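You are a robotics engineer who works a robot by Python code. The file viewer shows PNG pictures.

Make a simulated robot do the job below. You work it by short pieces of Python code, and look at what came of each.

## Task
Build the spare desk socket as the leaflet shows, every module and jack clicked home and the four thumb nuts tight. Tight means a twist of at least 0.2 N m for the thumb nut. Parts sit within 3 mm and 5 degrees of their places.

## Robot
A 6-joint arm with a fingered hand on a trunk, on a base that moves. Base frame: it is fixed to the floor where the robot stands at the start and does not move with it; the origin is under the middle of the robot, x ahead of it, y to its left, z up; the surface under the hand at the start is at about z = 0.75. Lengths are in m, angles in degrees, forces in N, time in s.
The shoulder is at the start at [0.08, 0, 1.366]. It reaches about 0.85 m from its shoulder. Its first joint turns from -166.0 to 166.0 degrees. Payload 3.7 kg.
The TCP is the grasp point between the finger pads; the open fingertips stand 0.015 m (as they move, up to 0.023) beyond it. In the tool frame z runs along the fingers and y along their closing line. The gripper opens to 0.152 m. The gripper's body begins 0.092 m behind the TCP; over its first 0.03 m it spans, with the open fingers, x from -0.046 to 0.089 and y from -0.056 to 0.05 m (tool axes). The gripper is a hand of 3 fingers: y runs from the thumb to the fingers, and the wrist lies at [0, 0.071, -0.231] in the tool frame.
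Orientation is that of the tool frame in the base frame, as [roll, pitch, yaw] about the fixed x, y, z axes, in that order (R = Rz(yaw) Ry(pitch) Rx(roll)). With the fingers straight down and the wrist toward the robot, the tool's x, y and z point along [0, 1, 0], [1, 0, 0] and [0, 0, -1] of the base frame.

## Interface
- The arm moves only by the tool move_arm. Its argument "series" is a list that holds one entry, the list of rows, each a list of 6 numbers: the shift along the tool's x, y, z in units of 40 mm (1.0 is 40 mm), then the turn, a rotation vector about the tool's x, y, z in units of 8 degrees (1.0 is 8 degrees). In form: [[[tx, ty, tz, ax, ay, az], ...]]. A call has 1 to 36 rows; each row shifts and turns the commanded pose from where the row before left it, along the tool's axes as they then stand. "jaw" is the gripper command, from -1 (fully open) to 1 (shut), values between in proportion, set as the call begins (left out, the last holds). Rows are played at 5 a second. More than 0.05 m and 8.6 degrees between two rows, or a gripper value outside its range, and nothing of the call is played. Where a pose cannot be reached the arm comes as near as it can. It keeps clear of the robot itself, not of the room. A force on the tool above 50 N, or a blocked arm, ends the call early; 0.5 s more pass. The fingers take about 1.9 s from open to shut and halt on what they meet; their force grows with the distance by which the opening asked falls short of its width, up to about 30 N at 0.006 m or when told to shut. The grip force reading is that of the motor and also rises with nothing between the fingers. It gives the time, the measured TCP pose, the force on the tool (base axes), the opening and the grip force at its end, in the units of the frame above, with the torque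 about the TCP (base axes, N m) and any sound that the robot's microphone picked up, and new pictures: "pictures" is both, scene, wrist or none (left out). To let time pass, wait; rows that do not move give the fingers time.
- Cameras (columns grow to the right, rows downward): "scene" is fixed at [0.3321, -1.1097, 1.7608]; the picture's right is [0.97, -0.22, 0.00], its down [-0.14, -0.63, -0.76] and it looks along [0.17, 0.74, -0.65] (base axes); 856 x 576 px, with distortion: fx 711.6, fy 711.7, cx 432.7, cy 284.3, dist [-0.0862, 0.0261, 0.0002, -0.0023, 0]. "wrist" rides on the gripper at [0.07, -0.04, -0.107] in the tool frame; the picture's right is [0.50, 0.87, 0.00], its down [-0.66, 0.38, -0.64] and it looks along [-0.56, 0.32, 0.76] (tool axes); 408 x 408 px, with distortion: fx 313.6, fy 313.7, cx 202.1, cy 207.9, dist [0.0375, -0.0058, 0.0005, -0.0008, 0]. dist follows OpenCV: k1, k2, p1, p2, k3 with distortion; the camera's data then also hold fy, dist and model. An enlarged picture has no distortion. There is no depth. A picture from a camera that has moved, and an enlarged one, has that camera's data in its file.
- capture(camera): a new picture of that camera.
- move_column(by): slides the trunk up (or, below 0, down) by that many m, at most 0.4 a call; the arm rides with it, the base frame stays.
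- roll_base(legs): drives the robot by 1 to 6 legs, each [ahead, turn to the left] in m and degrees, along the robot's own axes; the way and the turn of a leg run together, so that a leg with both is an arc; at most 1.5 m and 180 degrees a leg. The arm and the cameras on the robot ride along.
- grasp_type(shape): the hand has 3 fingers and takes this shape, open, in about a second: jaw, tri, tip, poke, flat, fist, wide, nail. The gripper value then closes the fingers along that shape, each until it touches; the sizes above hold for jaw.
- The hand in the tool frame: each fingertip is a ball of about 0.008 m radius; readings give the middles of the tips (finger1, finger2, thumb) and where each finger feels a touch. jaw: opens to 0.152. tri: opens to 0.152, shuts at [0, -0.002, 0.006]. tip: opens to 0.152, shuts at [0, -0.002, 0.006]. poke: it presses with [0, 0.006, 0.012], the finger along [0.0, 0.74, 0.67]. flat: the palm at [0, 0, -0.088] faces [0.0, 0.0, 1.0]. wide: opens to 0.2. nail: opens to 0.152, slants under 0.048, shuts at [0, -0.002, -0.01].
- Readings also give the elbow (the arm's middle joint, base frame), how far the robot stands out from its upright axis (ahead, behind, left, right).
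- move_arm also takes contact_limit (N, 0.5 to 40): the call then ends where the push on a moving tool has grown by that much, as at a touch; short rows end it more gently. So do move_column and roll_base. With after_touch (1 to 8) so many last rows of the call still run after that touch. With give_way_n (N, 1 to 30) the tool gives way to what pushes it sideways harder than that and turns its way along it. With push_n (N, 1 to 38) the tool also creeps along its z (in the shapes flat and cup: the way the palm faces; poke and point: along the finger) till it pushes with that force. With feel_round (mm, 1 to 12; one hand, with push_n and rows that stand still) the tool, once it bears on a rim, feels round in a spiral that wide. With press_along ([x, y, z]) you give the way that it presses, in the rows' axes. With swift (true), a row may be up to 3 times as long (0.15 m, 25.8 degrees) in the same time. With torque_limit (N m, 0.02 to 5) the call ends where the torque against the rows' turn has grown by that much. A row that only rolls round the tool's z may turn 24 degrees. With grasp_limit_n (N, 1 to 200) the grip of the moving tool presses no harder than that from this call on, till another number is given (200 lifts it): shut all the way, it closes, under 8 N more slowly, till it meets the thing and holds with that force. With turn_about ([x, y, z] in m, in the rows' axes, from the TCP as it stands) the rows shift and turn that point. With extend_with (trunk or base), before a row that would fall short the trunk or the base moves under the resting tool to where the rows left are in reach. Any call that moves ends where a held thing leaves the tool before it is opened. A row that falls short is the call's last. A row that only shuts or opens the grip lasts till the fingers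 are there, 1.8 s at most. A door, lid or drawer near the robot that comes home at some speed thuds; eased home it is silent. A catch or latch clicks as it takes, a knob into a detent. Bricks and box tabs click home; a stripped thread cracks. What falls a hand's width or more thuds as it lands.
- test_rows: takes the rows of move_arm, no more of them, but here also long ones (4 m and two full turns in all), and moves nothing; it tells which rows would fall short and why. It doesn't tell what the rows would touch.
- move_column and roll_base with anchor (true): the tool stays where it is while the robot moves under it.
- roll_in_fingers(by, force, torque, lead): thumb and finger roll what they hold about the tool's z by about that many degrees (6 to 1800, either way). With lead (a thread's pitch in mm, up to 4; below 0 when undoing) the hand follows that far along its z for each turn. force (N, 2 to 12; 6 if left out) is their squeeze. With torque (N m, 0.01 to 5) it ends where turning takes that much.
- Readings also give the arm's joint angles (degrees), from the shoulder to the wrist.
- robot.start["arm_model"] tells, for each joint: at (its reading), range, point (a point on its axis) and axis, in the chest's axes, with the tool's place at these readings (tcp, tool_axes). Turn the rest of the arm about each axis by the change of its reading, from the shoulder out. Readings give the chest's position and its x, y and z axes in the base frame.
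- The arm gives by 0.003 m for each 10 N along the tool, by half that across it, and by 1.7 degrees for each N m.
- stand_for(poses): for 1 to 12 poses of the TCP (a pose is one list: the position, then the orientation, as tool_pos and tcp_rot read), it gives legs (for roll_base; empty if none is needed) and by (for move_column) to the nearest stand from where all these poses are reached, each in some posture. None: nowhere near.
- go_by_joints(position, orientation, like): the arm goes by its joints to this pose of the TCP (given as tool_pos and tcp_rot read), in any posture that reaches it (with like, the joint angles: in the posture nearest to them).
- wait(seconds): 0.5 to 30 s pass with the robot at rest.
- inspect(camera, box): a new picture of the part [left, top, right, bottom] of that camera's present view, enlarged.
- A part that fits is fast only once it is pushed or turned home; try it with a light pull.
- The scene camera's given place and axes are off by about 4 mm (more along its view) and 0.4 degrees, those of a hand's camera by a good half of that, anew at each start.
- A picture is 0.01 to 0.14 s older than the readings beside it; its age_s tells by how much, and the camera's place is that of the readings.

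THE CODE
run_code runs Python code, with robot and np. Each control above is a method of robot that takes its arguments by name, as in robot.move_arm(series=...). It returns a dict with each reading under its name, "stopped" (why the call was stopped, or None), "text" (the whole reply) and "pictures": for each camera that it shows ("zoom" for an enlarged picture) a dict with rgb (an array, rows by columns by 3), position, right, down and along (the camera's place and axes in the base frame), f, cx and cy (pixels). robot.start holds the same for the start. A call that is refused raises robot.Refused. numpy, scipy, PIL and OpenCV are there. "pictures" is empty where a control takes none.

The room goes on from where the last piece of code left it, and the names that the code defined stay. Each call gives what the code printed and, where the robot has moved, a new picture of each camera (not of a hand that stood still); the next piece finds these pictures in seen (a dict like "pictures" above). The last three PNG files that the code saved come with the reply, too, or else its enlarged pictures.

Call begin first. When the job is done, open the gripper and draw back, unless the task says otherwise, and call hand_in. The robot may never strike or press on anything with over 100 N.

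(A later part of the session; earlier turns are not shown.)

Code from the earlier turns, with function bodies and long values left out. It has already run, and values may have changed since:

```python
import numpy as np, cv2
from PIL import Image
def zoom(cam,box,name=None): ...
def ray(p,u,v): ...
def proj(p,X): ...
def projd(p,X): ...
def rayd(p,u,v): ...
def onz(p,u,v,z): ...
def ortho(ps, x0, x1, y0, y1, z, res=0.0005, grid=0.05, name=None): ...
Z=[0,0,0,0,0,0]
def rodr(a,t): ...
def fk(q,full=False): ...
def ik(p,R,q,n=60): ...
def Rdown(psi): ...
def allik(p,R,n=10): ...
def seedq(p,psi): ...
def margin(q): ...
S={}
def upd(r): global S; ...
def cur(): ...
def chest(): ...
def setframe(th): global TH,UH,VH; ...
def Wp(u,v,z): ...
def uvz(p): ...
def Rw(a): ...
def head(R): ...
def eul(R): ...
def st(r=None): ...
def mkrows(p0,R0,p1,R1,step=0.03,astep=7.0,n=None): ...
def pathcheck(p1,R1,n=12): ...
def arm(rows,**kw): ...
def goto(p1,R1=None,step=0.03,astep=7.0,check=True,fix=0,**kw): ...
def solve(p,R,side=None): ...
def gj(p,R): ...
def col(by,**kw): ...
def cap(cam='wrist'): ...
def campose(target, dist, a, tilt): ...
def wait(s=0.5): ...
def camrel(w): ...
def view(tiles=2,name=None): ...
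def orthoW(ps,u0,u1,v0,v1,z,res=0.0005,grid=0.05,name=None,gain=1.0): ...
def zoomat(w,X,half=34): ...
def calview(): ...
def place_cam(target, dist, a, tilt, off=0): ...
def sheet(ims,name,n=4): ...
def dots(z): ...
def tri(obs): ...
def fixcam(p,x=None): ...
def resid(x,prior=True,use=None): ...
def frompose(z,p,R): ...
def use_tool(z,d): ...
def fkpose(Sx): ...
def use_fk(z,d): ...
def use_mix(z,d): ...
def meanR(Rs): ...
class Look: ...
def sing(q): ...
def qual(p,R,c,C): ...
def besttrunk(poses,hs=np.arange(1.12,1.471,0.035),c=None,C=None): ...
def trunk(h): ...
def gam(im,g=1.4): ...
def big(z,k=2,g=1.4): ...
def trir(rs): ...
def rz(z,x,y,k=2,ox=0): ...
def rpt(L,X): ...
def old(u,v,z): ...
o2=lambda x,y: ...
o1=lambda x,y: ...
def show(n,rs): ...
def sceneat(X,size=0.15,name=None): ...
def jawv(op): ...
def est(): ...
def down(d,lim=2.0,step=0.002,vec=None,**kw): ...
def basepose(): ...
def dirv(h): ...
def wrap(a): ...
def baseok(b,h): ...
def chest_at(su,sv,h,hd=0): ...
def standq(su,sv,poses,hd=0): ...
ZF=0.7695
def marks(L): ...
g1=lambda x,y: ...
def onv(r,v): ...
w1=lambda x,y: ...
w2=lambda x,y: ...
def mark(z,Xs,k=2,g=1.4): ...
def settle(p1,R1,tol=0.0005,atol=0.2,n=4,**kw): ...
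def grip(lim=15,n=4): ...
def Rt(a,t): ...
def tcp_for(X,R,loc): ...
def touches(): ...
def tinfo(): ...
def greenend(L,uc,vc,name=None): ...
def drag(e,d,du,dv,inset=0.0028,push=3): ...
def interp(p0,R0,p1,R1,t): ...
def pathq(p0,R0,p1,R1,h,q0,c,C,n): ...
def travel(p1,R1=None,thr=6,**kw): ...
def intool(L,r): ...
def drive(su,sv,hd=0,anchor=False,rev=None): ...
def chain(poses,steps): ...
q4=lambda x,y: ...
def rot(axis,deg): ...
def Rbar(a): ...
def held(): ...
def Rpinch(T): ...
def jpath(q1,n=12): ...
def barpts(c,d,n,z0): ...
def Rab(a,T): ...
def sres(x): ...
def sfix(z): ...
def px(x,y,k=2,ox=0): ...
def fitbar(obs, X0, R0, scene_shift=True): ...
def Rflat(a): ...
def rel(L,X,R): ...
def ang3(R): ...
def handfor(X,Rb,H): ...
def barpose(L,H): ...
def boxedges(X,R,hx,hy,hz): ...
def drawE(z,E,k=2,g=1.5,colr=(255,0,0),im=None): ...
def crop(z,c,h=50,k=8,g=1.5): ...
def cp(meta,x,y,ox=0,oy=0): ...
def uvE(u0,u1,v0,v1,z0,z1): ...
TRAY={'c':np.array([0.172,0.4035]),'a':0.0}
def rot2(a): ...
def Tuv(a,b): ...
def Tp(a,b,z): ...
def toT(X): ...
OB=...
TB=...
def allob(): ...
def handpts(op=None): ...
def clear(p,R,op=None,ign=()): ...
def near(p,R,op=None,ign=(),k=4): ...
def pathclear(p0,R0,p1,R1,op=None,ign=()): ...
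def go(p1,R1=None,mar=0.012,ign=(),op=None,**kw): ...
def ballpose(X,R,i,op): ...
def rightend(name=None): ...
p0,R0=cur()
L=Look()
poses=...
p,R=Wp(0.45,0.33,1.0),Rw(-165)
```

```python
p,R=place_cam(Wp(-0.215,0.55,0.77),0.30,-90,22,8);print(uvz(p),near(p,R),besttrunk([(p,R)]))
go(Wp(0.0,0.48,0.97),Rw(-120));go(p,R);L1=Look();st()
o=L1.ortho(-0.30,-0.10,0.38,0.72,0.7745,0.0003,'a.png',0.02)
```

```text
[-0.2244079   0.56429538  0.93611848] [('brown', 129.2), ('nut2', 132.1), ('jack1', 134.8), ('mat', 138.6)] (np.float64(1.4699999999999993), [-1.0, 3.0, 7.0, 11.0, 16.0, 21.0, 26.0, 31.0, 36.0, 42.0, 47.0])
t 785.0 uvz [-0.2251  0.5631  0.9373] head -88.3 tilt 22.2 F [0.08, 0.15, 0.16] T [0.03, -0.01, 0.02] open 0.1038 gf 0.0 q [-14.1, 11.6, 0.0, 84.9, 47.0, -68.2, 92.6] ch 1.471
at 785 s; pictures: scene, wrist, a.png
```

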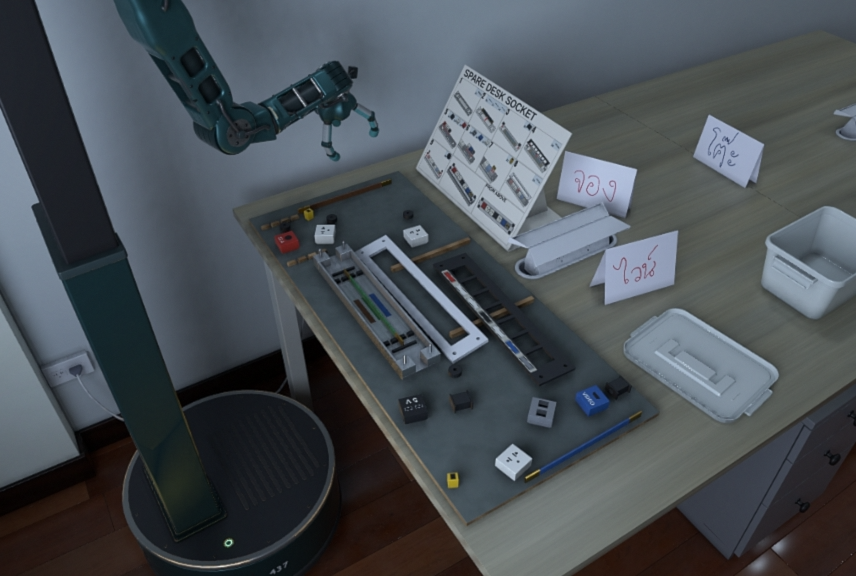

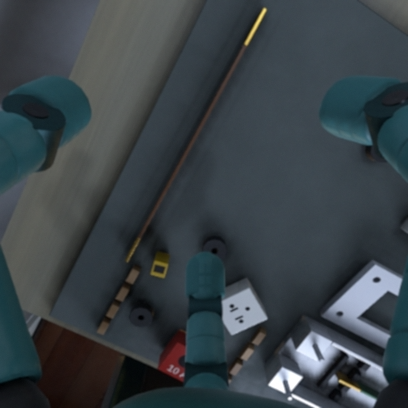

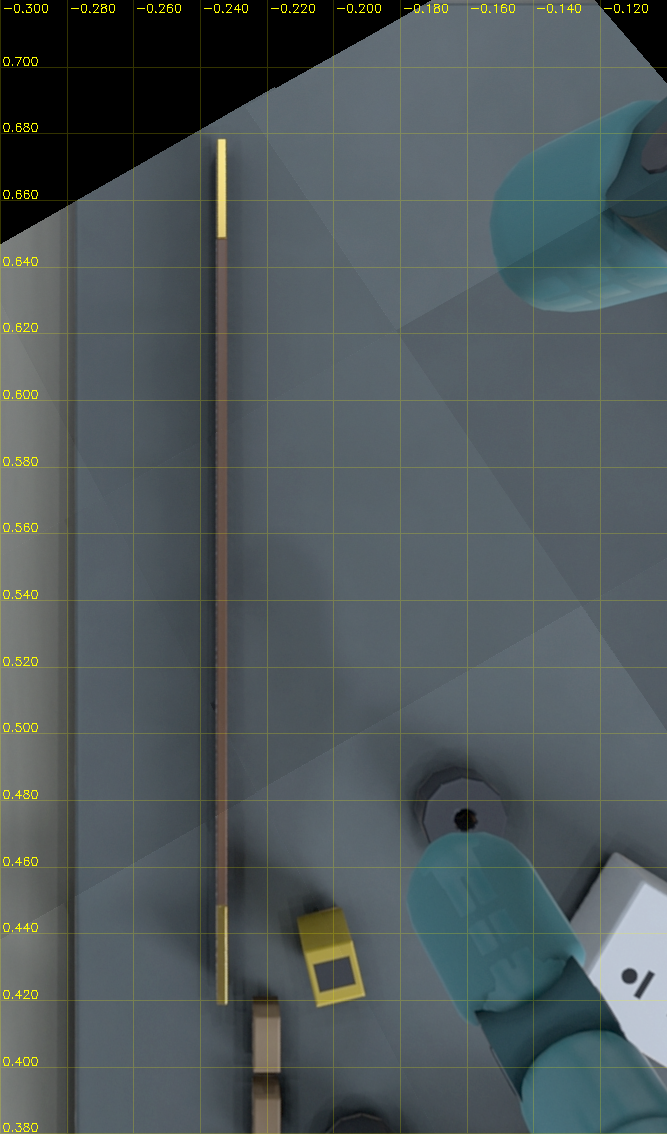

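```python
OB['brown']=(-0.2335,0.5484,0,0.0015,0.13,0.7745);OB['jack1']=(-0.2025,0.4385,13,0.0075,0.008,0.785);OB['nut2']=(-0.1605,0.4745,0,0.012,0.012,0.773)
Rg=Rw(-90);pg=Wp(-0.2335+0.0032,0.5484,0.778)
arm([Z]*2,jaw=jawv(0.026))
go(pg+[0,0,0.06],Rg);go(pg+[0,0,0.022],Rg,step=0.015,mar=0.004)
L=settle(pg+[0,0,0.018],Rg,n=3,contact_limit=2);st();print(S['fingertips'],near(L.p,L.R))
E=boxedges(Wp(-0.2335,0.5484,0.7675),Rflat(90),0.13,0.0015,0.007)
z1=L.at(Wp(-0.2335,0.55,0.77),0.09);z2=L.at(Wp(-0.2335,0.44,0.77),0.08)
sheet([drawE(z1,E),drawE(z2,E)],'a.png',2)
```

```text
settle 2 err uvz mm [ 0.7 -0.2  0.4] rot [ 0.26  0.26 -0.02]
t 794.0 uvz [-0.2315  0.5483  0.7954] head -89.9 tilt 0.4 F [0.3, 0.0, 0.03] T [0.01, 0.02, 0.03] open 0.0247 gf 0.0 q [-18.3, 27.3, 0.0, 52.5, 39.9, -69.3, 99.5] ch 1.395 
[[0.018, 0.0101, 0.0065], [-0.0181, 0.0109, 0.0059], [-0.0003, -0.0214, 0.0058]] [('brown', 9.2), ('mat', 19.2), ('table', 29.7), ('nut2', 56.0)]
at 794 s; pictures: scene, wrist, a.png
```

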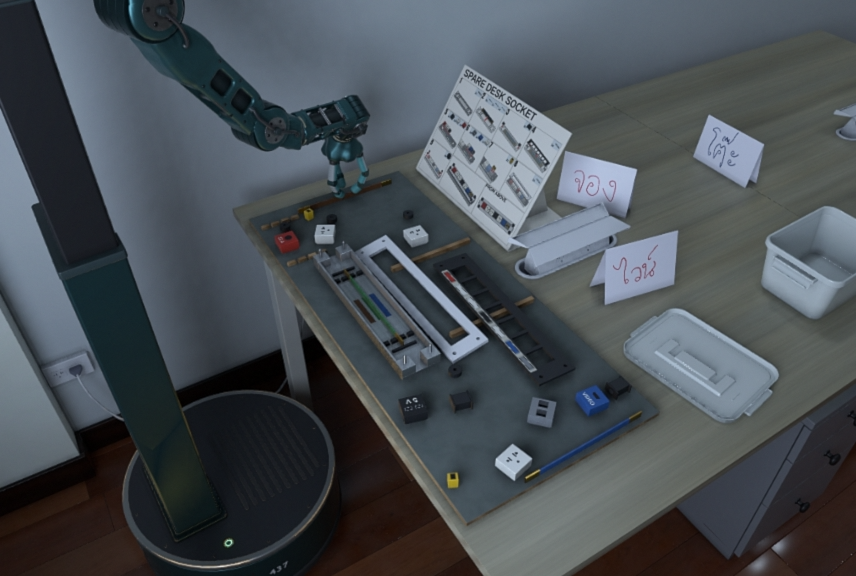

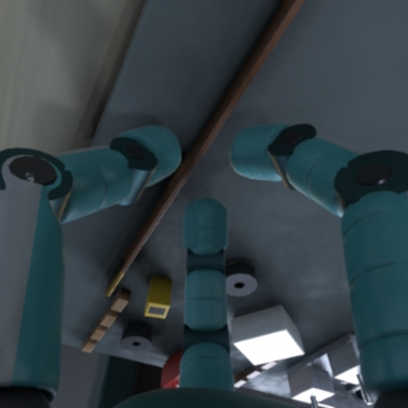

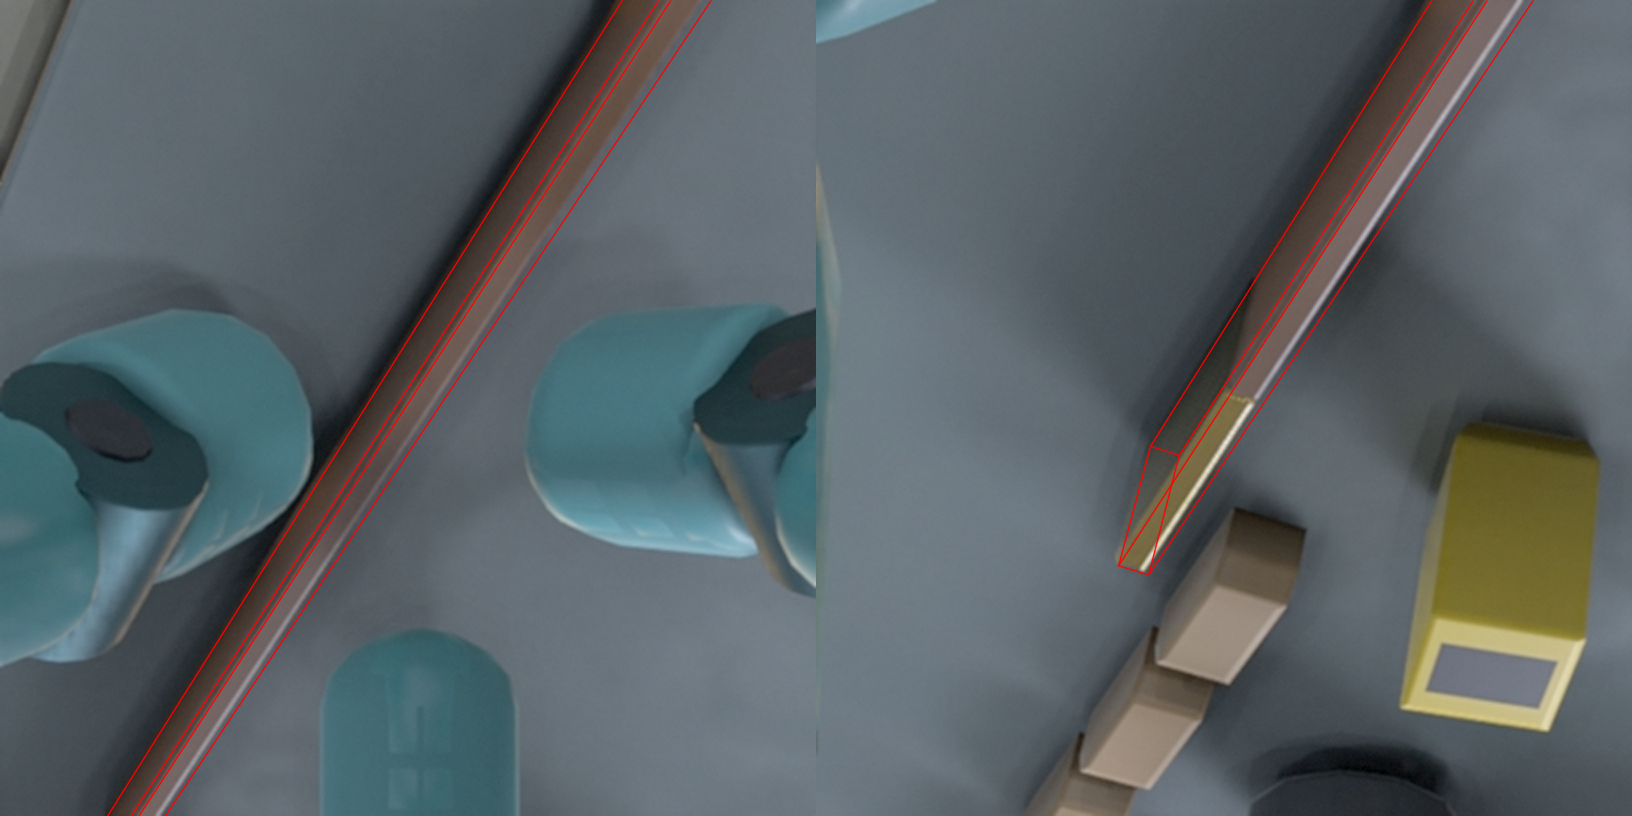

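```python
pg=Wp(-0.2335+0.0027,0.5484,0.7778)
arm(mkrows(L.p,L.R,pg,Rg,n=6)+[Z],contact_limit=1.5);st()
L=Look();print(np.round(uvz(L.p-pg)*1000,1),near(L.p,L.R))
z1=L.at(Wp(-0.2335,0.55,0.77),0.07);z2=L.at(Wp(-0.2335,0.44,0.77),0.08)
sheet([drawE(z1,E),drawE(z2,E)],'a.png',2)
```

```text
t 795.6 uvz [-0.232   0.5486  0.7777] head -89.8 tilt 0.2 F [0.0, 0.6, 0.0] T [0.02, -0.01, -0.01] open 0.0247 gf 0.0 q [-18.2, 28.8, 0.0, 45.2, 41.9, -64.7, 95.0] ch 1.395 
[-0.4  0.3 -0.7] [('mat', 0.7), ('brown', 1.7), ('table', 11.2), ('nut2', 46.2)]
at 796 s; pictures: scene, wrist, a.png
```

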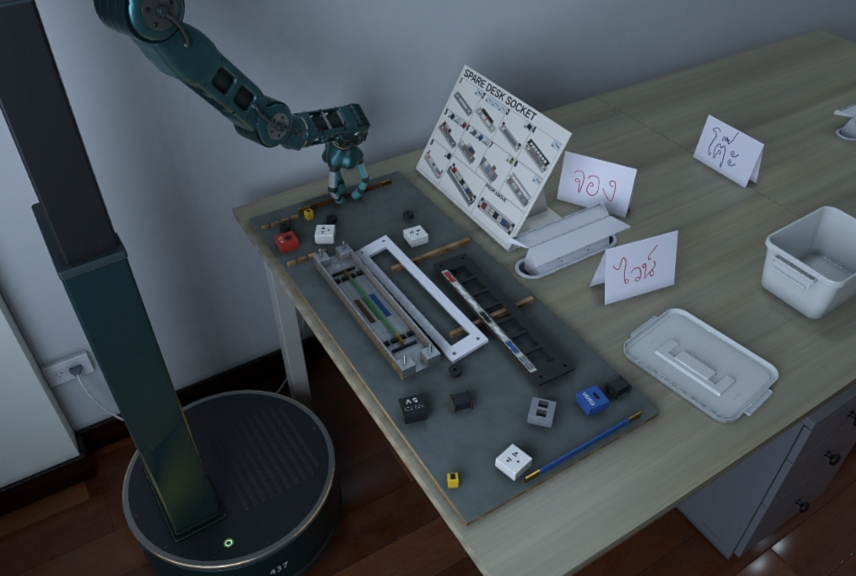

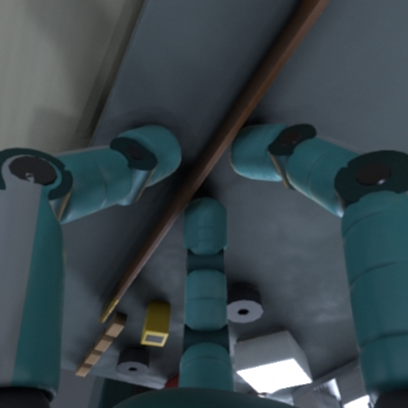

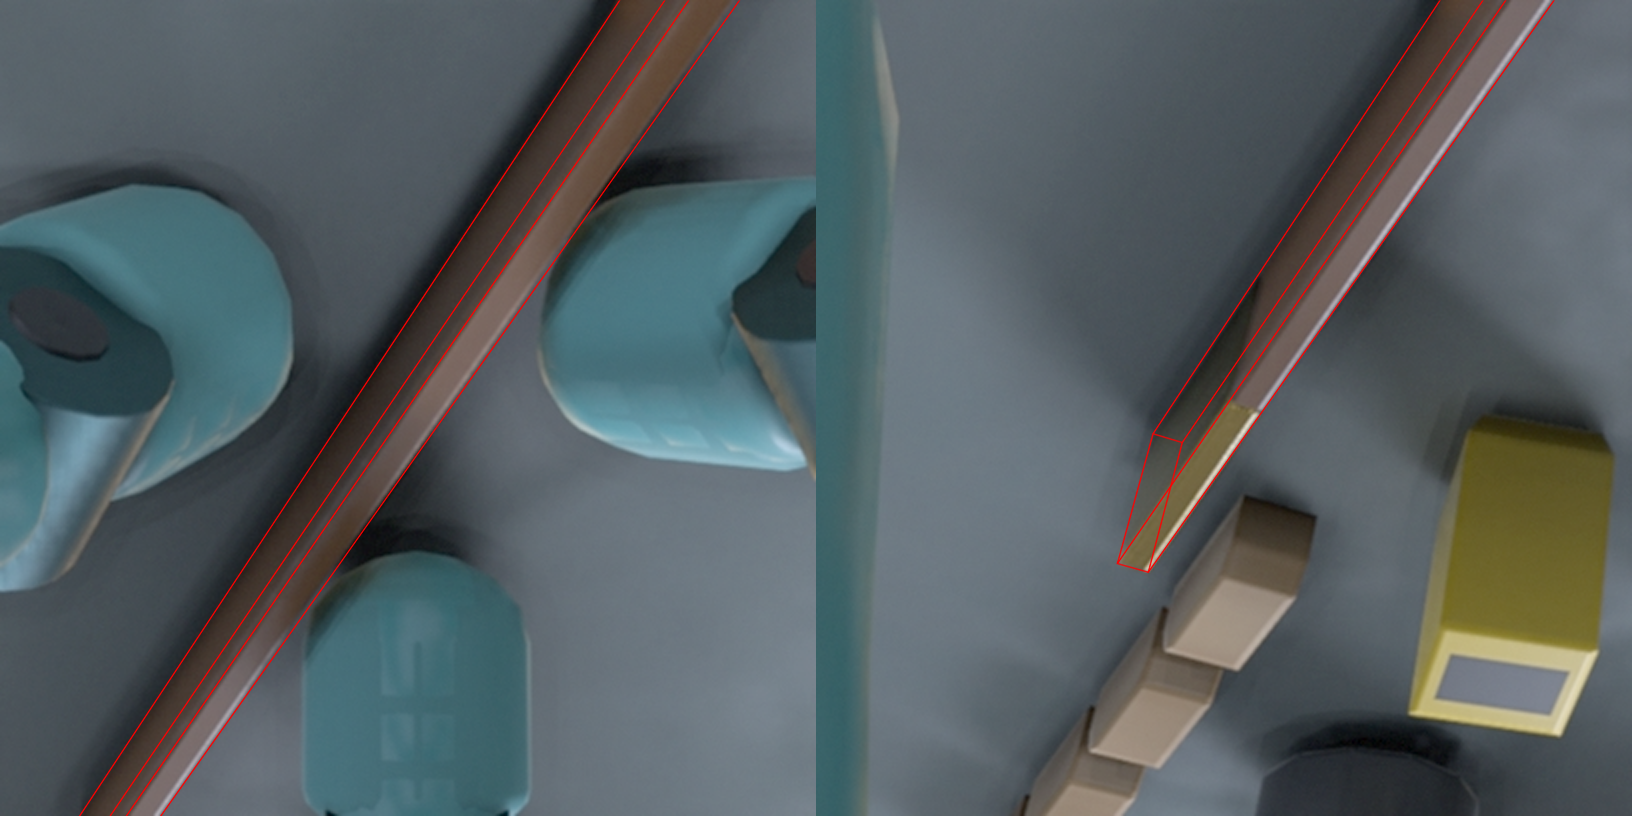

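```python
arm(mkrows(L.p,L.R,pg+UH*0.0003+[0,0,0.0004],Rg,n=1)+[Z,Z]);p,R=est();print(np.round(uvz(p-pg)*1000,1))
grip(12,4)
L=Look()
z1=L.at(Wp(-0.2335,0.55,0.77),0.07);z2=L.at(Wp(-0.2335,0.44,0.77),0.08)
sheet([drawE(z1,E),drawE(z2,E)],'a.png',2)
```

```text
[ 0.9 -0.1  0.7]
t 799.3 uvz [-0.2302  0.5482  0.7785] head -89.8 tilt 0.2 F [-0.05, 0.01, -0.12] T [-0.01, -0.03, 0.01] open 0.002 gf 12.0 q [-18.0, 28.5, 0.0, 46.1, 41.7, -65.3, 95.3] ch 1.395 
   | touch: [[0.0032, -0.0003, 0.0054], [-0.0054, 0.0008, 0.006], [0.0, -0.0049, 0.0068]]
  tips [[0.006, 0.0044, 0.0058], [-0.0072, 0.004, 0.0043], [-0.0002, -0.0114, 0.0069]]
at 800 s; pictures: scene, wrist, a.png
```

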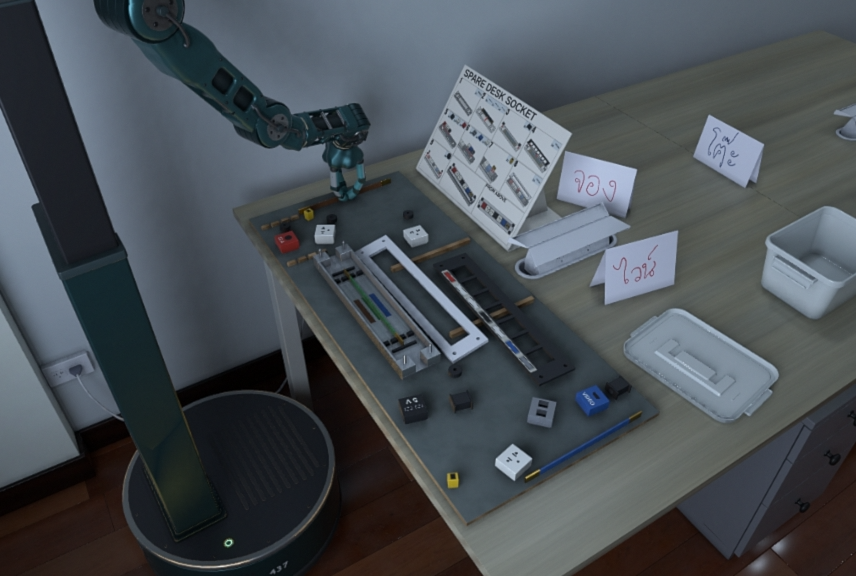

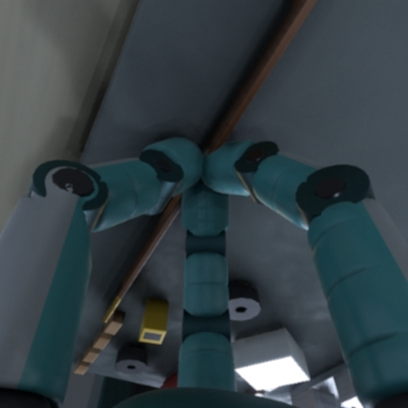

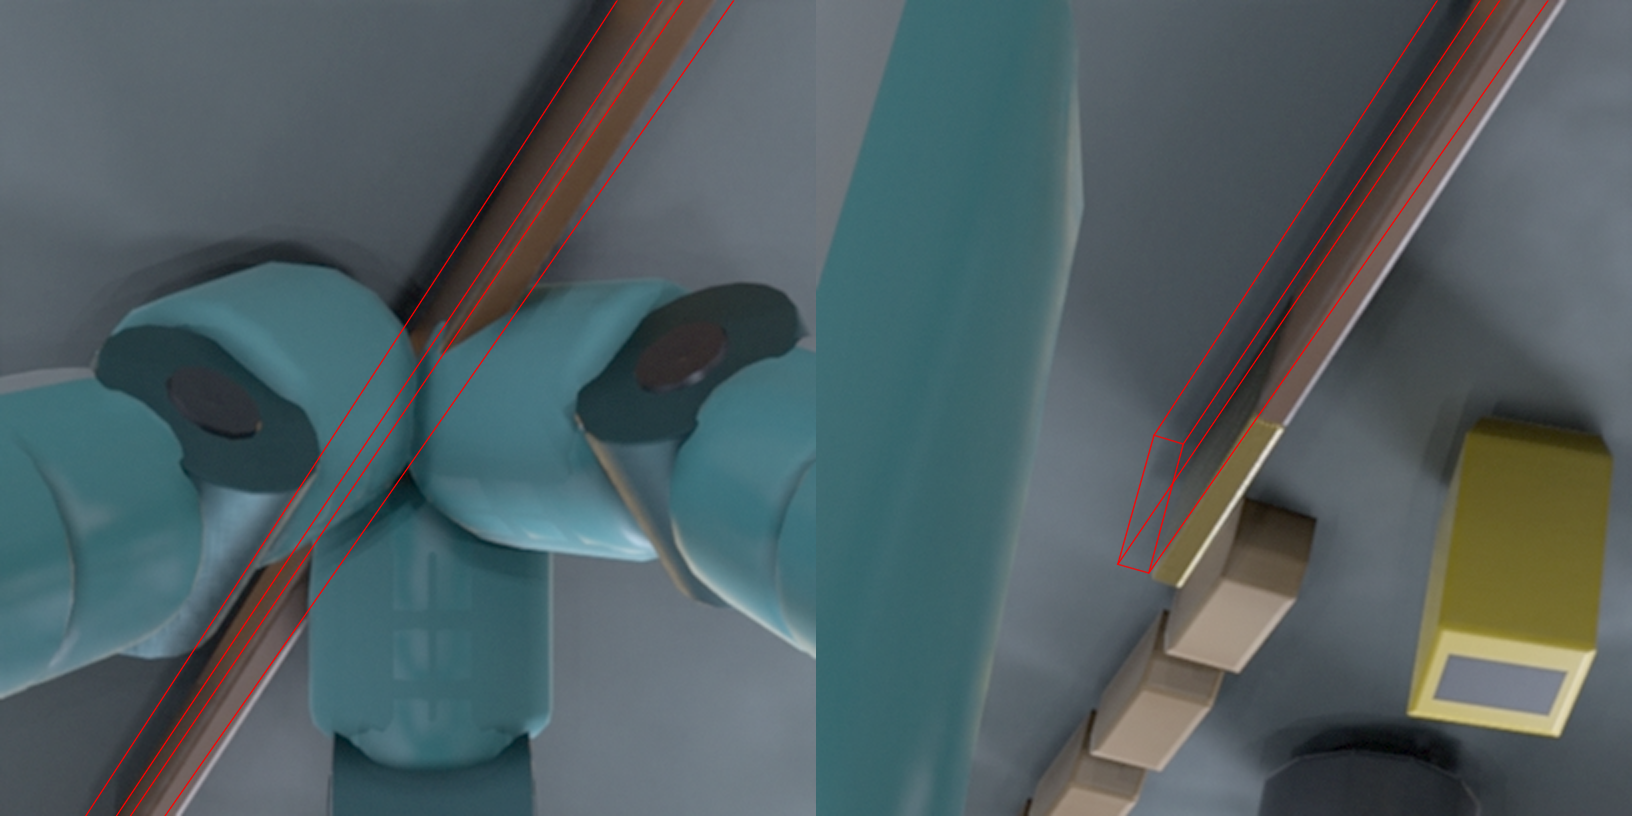

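```python
p0,R0=cur();goto(p0+[0,0,0.012],R0,step=0.003);st()
goto(p0+[0,0,0.035],R0,step=0.008)
L=Look();st();print(S['fingertips'])
Xb=L.p+L.R@[0,-0.0023,0.0105];Rb=Rflat(91.5)
E=boxedges(Xb,Rb,0.13,0.0015,0.007)
z1=L.at(Xb+Rb@[0.03,0,0],0.06);z2=L.at(Xb+Rb@[-0.11,0,0],0.07)
sheet([drawE(z1,E),drawE(z2,E)],'a.png',2)
zs=sfix(sceneat(Xb,0.2));Image.fromarray(drawE(zs,E,2)[:,:1700]).save('b.png')
```

```text
t 801.1 uvz [-0.2301  0.5484  0.791 ] head -89.8 tilt 0.2 F [-0.6, 0.5, -0.6] T [0.0, 0.0, -0.01] open 0.0023 gf 12.0 q [-18.1, 27.1, 0.0, 51.5, 40.6, -68.2, 98.2] ch 1.395 
   | touch: [[0.0041, -0.0014, 0.006], [-0.005, 0.0004, 0.0055], [0.0, -0.0052, 0.0066]]
t 802.7 uvz [-0.2304  0.5483  0.8139] head -89.8 tilt 0.2 F [0.13, -0.06, -0.4] T [0.03, 0.01, -0.01] open 0.0026 gf 11.6 q [-18.3, 25.9, 0.0, 58.8, 38.8, -73.0, 102.8] ch 1.395 
   | touch: [[0.0049, -0.0012, 0.0068], [-0.005, -0.001, 0.006], [0.001, -0.0044, 0.0058]]
[[0.0059, 0.0036, 0.0066], [-0.0072, 0.004, 0.0043], [0.0001, -0.0102, 0.0062]]
at 803 s; pictures: scene, wrist, a.png, b.png
```

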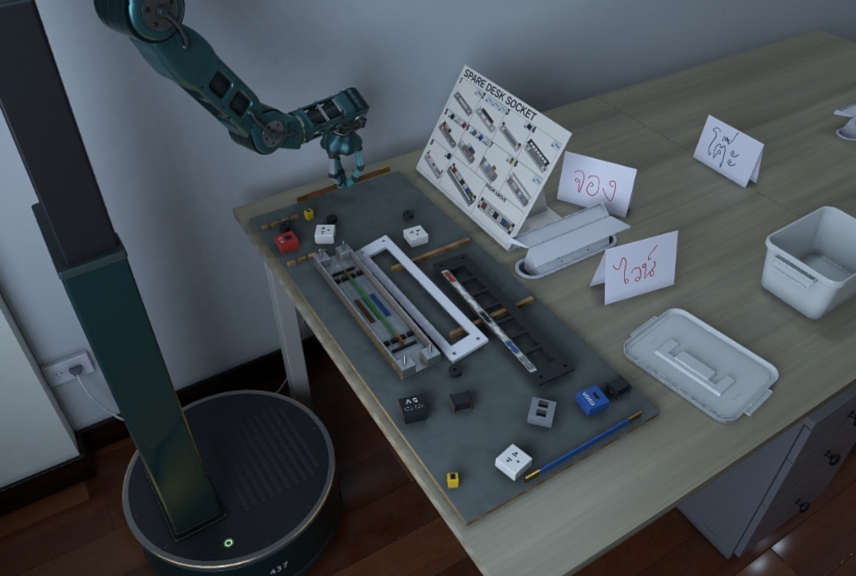

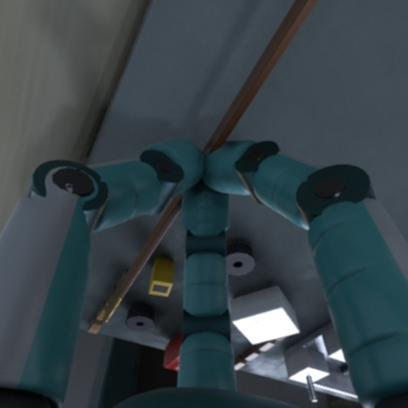

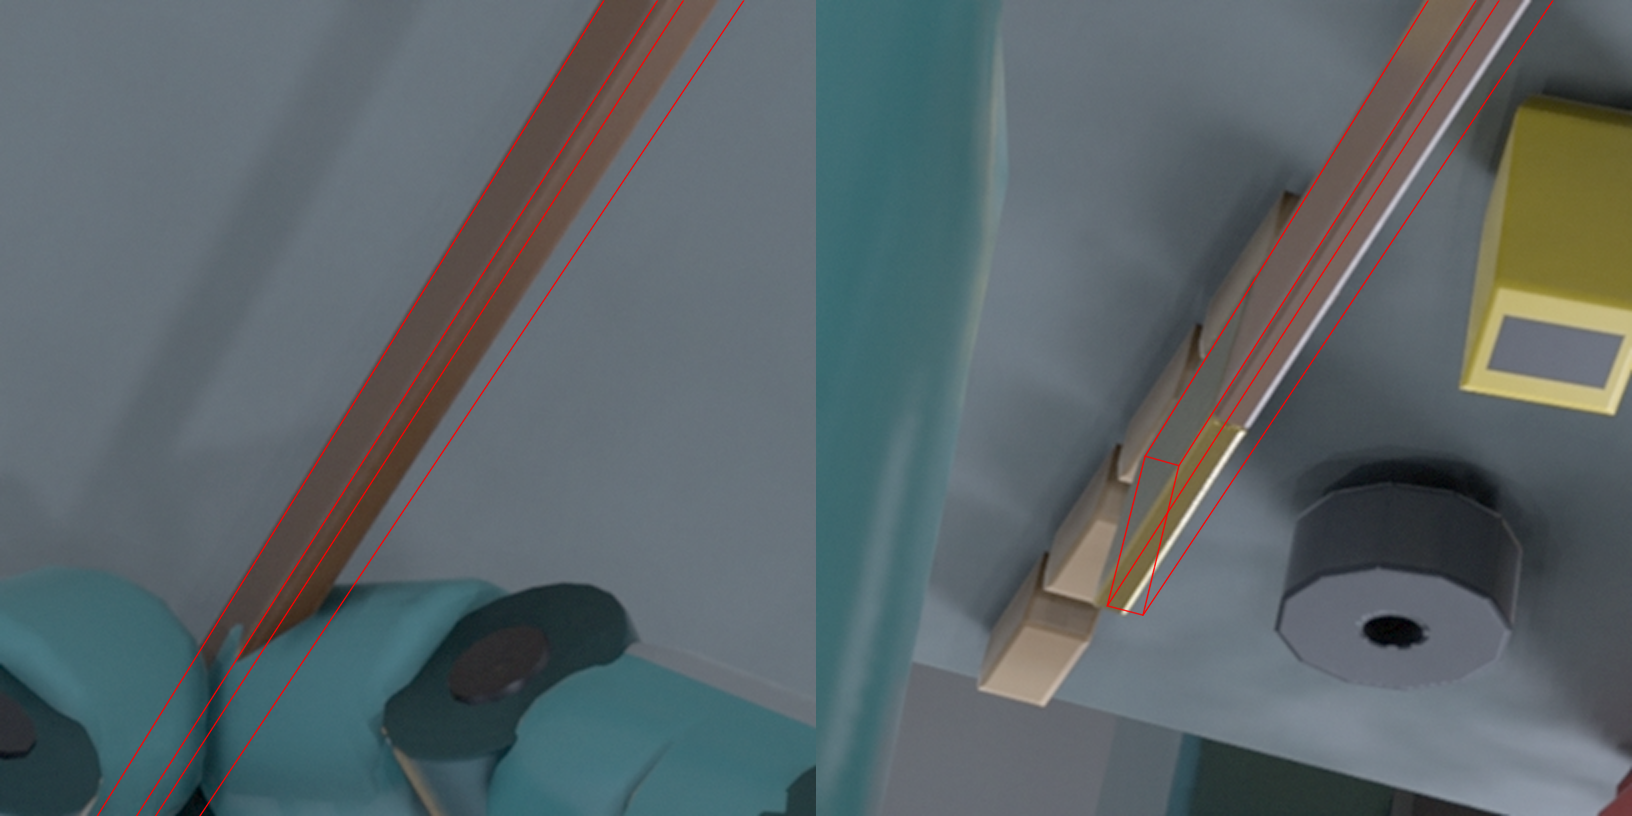

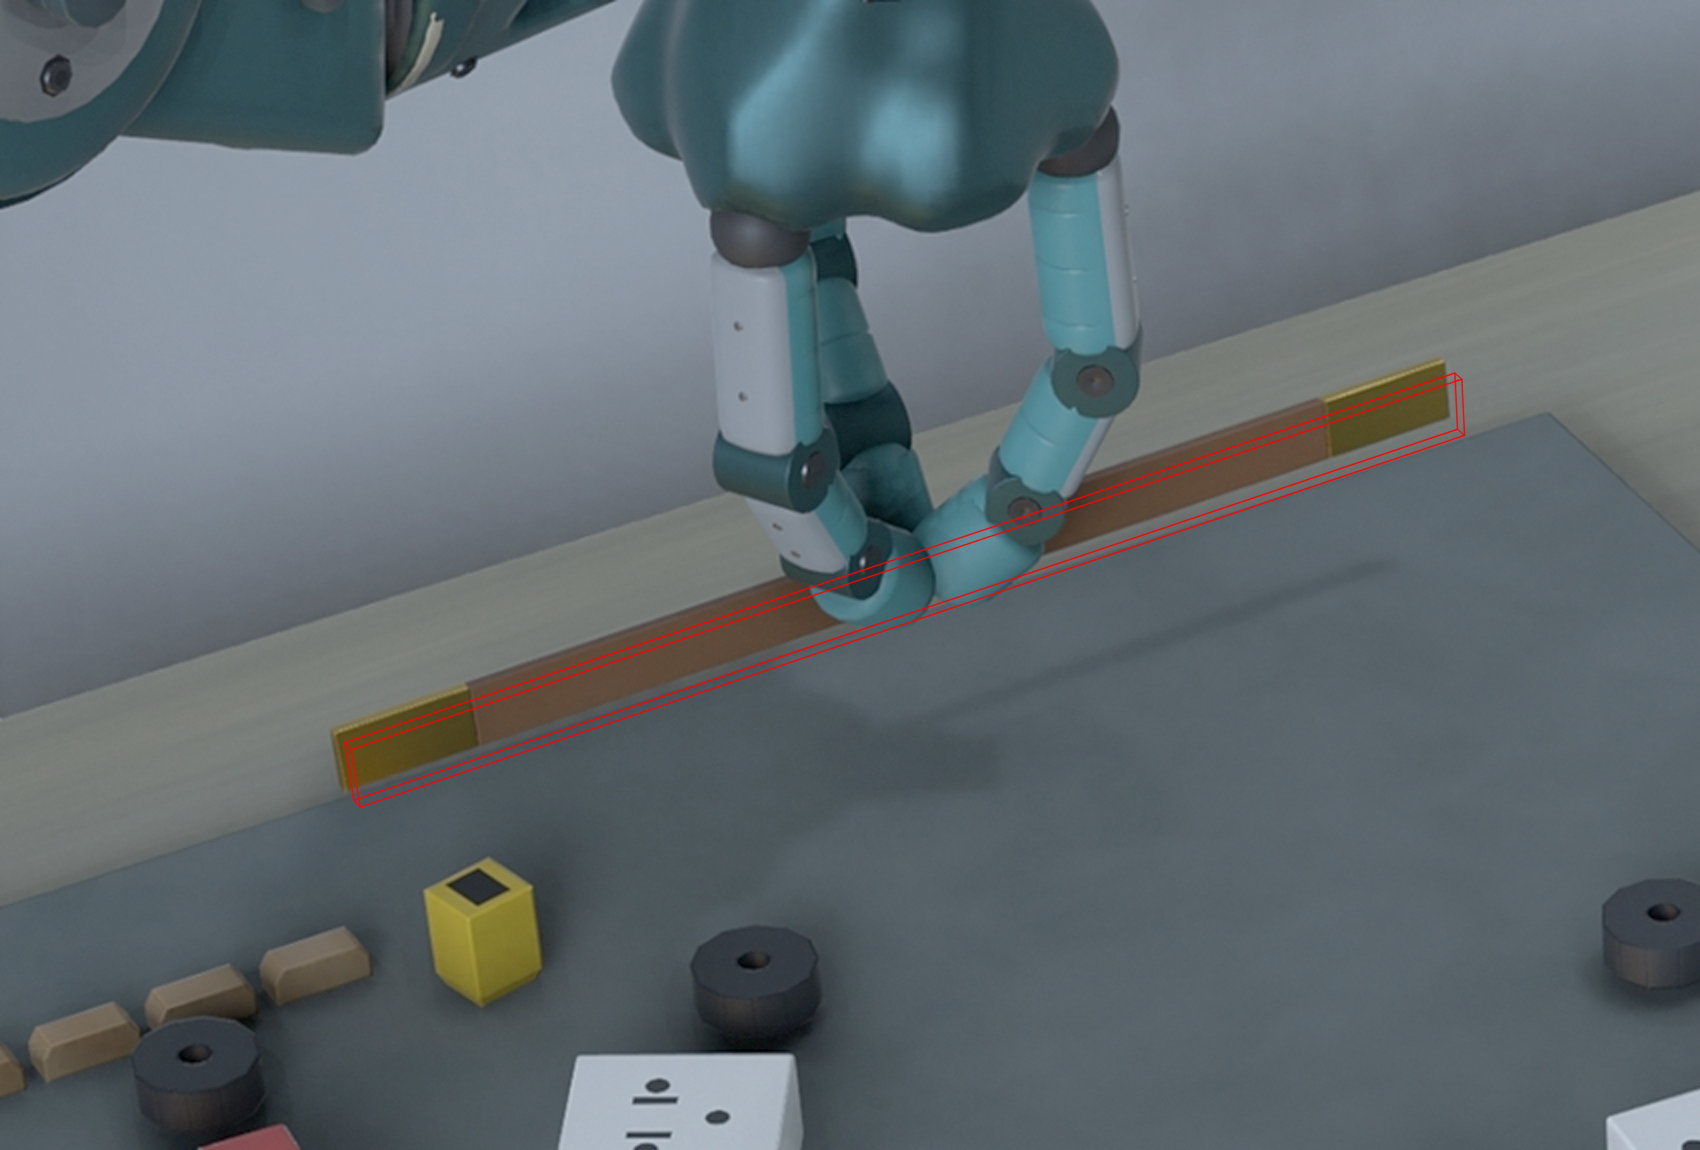

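```python
HB=rel(L,L.p+L.R@[0,-0.0032,0.0105],Rflat(91.5));del OB['brown']
p0,R0=cur();go(p0+[0,0,0.07],R0,step=0.02)
XS=Tp(0,-0.018,0.7765);pS,RS=handfor(XS,Rflat(TRAY['a']),HB);print(uvz(pS),head(RS))
go(Wp(-0.03,0.46,0.89),Rw(-135),step=0.025,astep=5);st()
go(pS+[0,0,0.10],RS,step=0.025,astep=5);st()
go(pS+[0,0,0.05],RS,step=0.015);st()
L=Look()
def trayE():
    E=[(Tp(a,b,0.789),Tp(a,b,0.81)) for a in(-0.18575,0.18575) for b in(-0.028,0.028)]
    def bx(a,b,ha,hb,z0,z1): return boxedges(Tp(a,b,(z0+z1)/2),Rflat(TRAY['a']),ha,hb,(z1-z0)/2)
    for s1 in(-1,1):
        for s2 in(-1,1): E+=bx(s1*0.18525,s2*0.0273,0.014,0.0145,0.7889,0.789)
        E+=bx(s1*0.1345,0,0.003,0.027,ZF,0.7745)
        E+=[(Tp(s1*0.11-0.006,b,0.7775),Tp(s1*0.11+0.006,b,0.7775)) for b in(-0.018,0,0.018)]
    return E
Xb,Rb=barpose(L,HB);E=boxedges(Xb,Rb,0.13,0.0015,0.007)+trayE()
z1=L.at(Xb+Rb@[-0.11,0,0],0.08);z2=L.at(Xb+Rb@[0.03,0,0],0.06)
sheet([drawE(z1,E),drawE(z2,E)],'a.png',2)
zs=sfix(sceneat(Xb+Rb@[0.1,0,0],0.12));zs2=sfix(sceneat(Xb+Rb@[-0.1,0,0],0.12))
sheet([drawE(zs,E,1),drawE(zs2,E,1)],'b.png',1)
i1,m1=crop(zs,proj(zs,Xb+Rb@[0.118,0,0]),60,6);i2,m2=crop(zs2,proj(zs2,Xb+Rb@[-0.118,0,0]),60,6)
sheet([i1,i2],'c.png',2)
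```

```text
[0.16890743 0.38824002 0.78701193] 178.49684557401451
t 806.3 uvz [-0.0276  0.4605  0.8881] head -135.0 tilt 0.4 F [-0.8, 0.0, -0.4] T [0.04, -0.01, -0.03] open 0.0021 gf 12.0 q [8.9, -2.8, 0.0, 114.8, 30.7, -85.0, 133.3] ch 1.395 
   | touch: [[0.0055, -0.0006, 0.0057], [-0.0052, -0.0002, 0.0059], [0.0001, -0.0054, 0.0058]]
t 808.8 uvz [0.1697 0.3913 0.8894] head 178.4 tilt 0.7 F [0.9, -0.3, 0.0] T [-0.01, -0.02, 0.0] open 0.0021 gf 12.3 q [45.7, -6.3, 0.0, 119.0, 25.2, -82.0, 141.5] ch 1.395 
   | touch: [[0.0045, -0.0004, 0.0059], [-0.0041, 0.0, 0.0052], [0.0002, -0.0047, 0.0057]]
t 810.1 uvz [0.1674 0.3877 0.8357] head 178.5 tilt 0.0 F [0.2, -0.6, -0.6] T [0.0, 0.01, 0.0] open 0.0021 gf 11.6 q [46.3, -8.4, 0.0, 109.1, 27.3, -71.1, 135.3] ch 1.395 
   | touch: [[0.0052, -0.0005, 0.0053], [-0.0053, 0.0002, 0.006], [0.0003, -0.0053, 0.0062]]
at 811 s; pictures: scene, wrist, a.png, b.png, c.png
```

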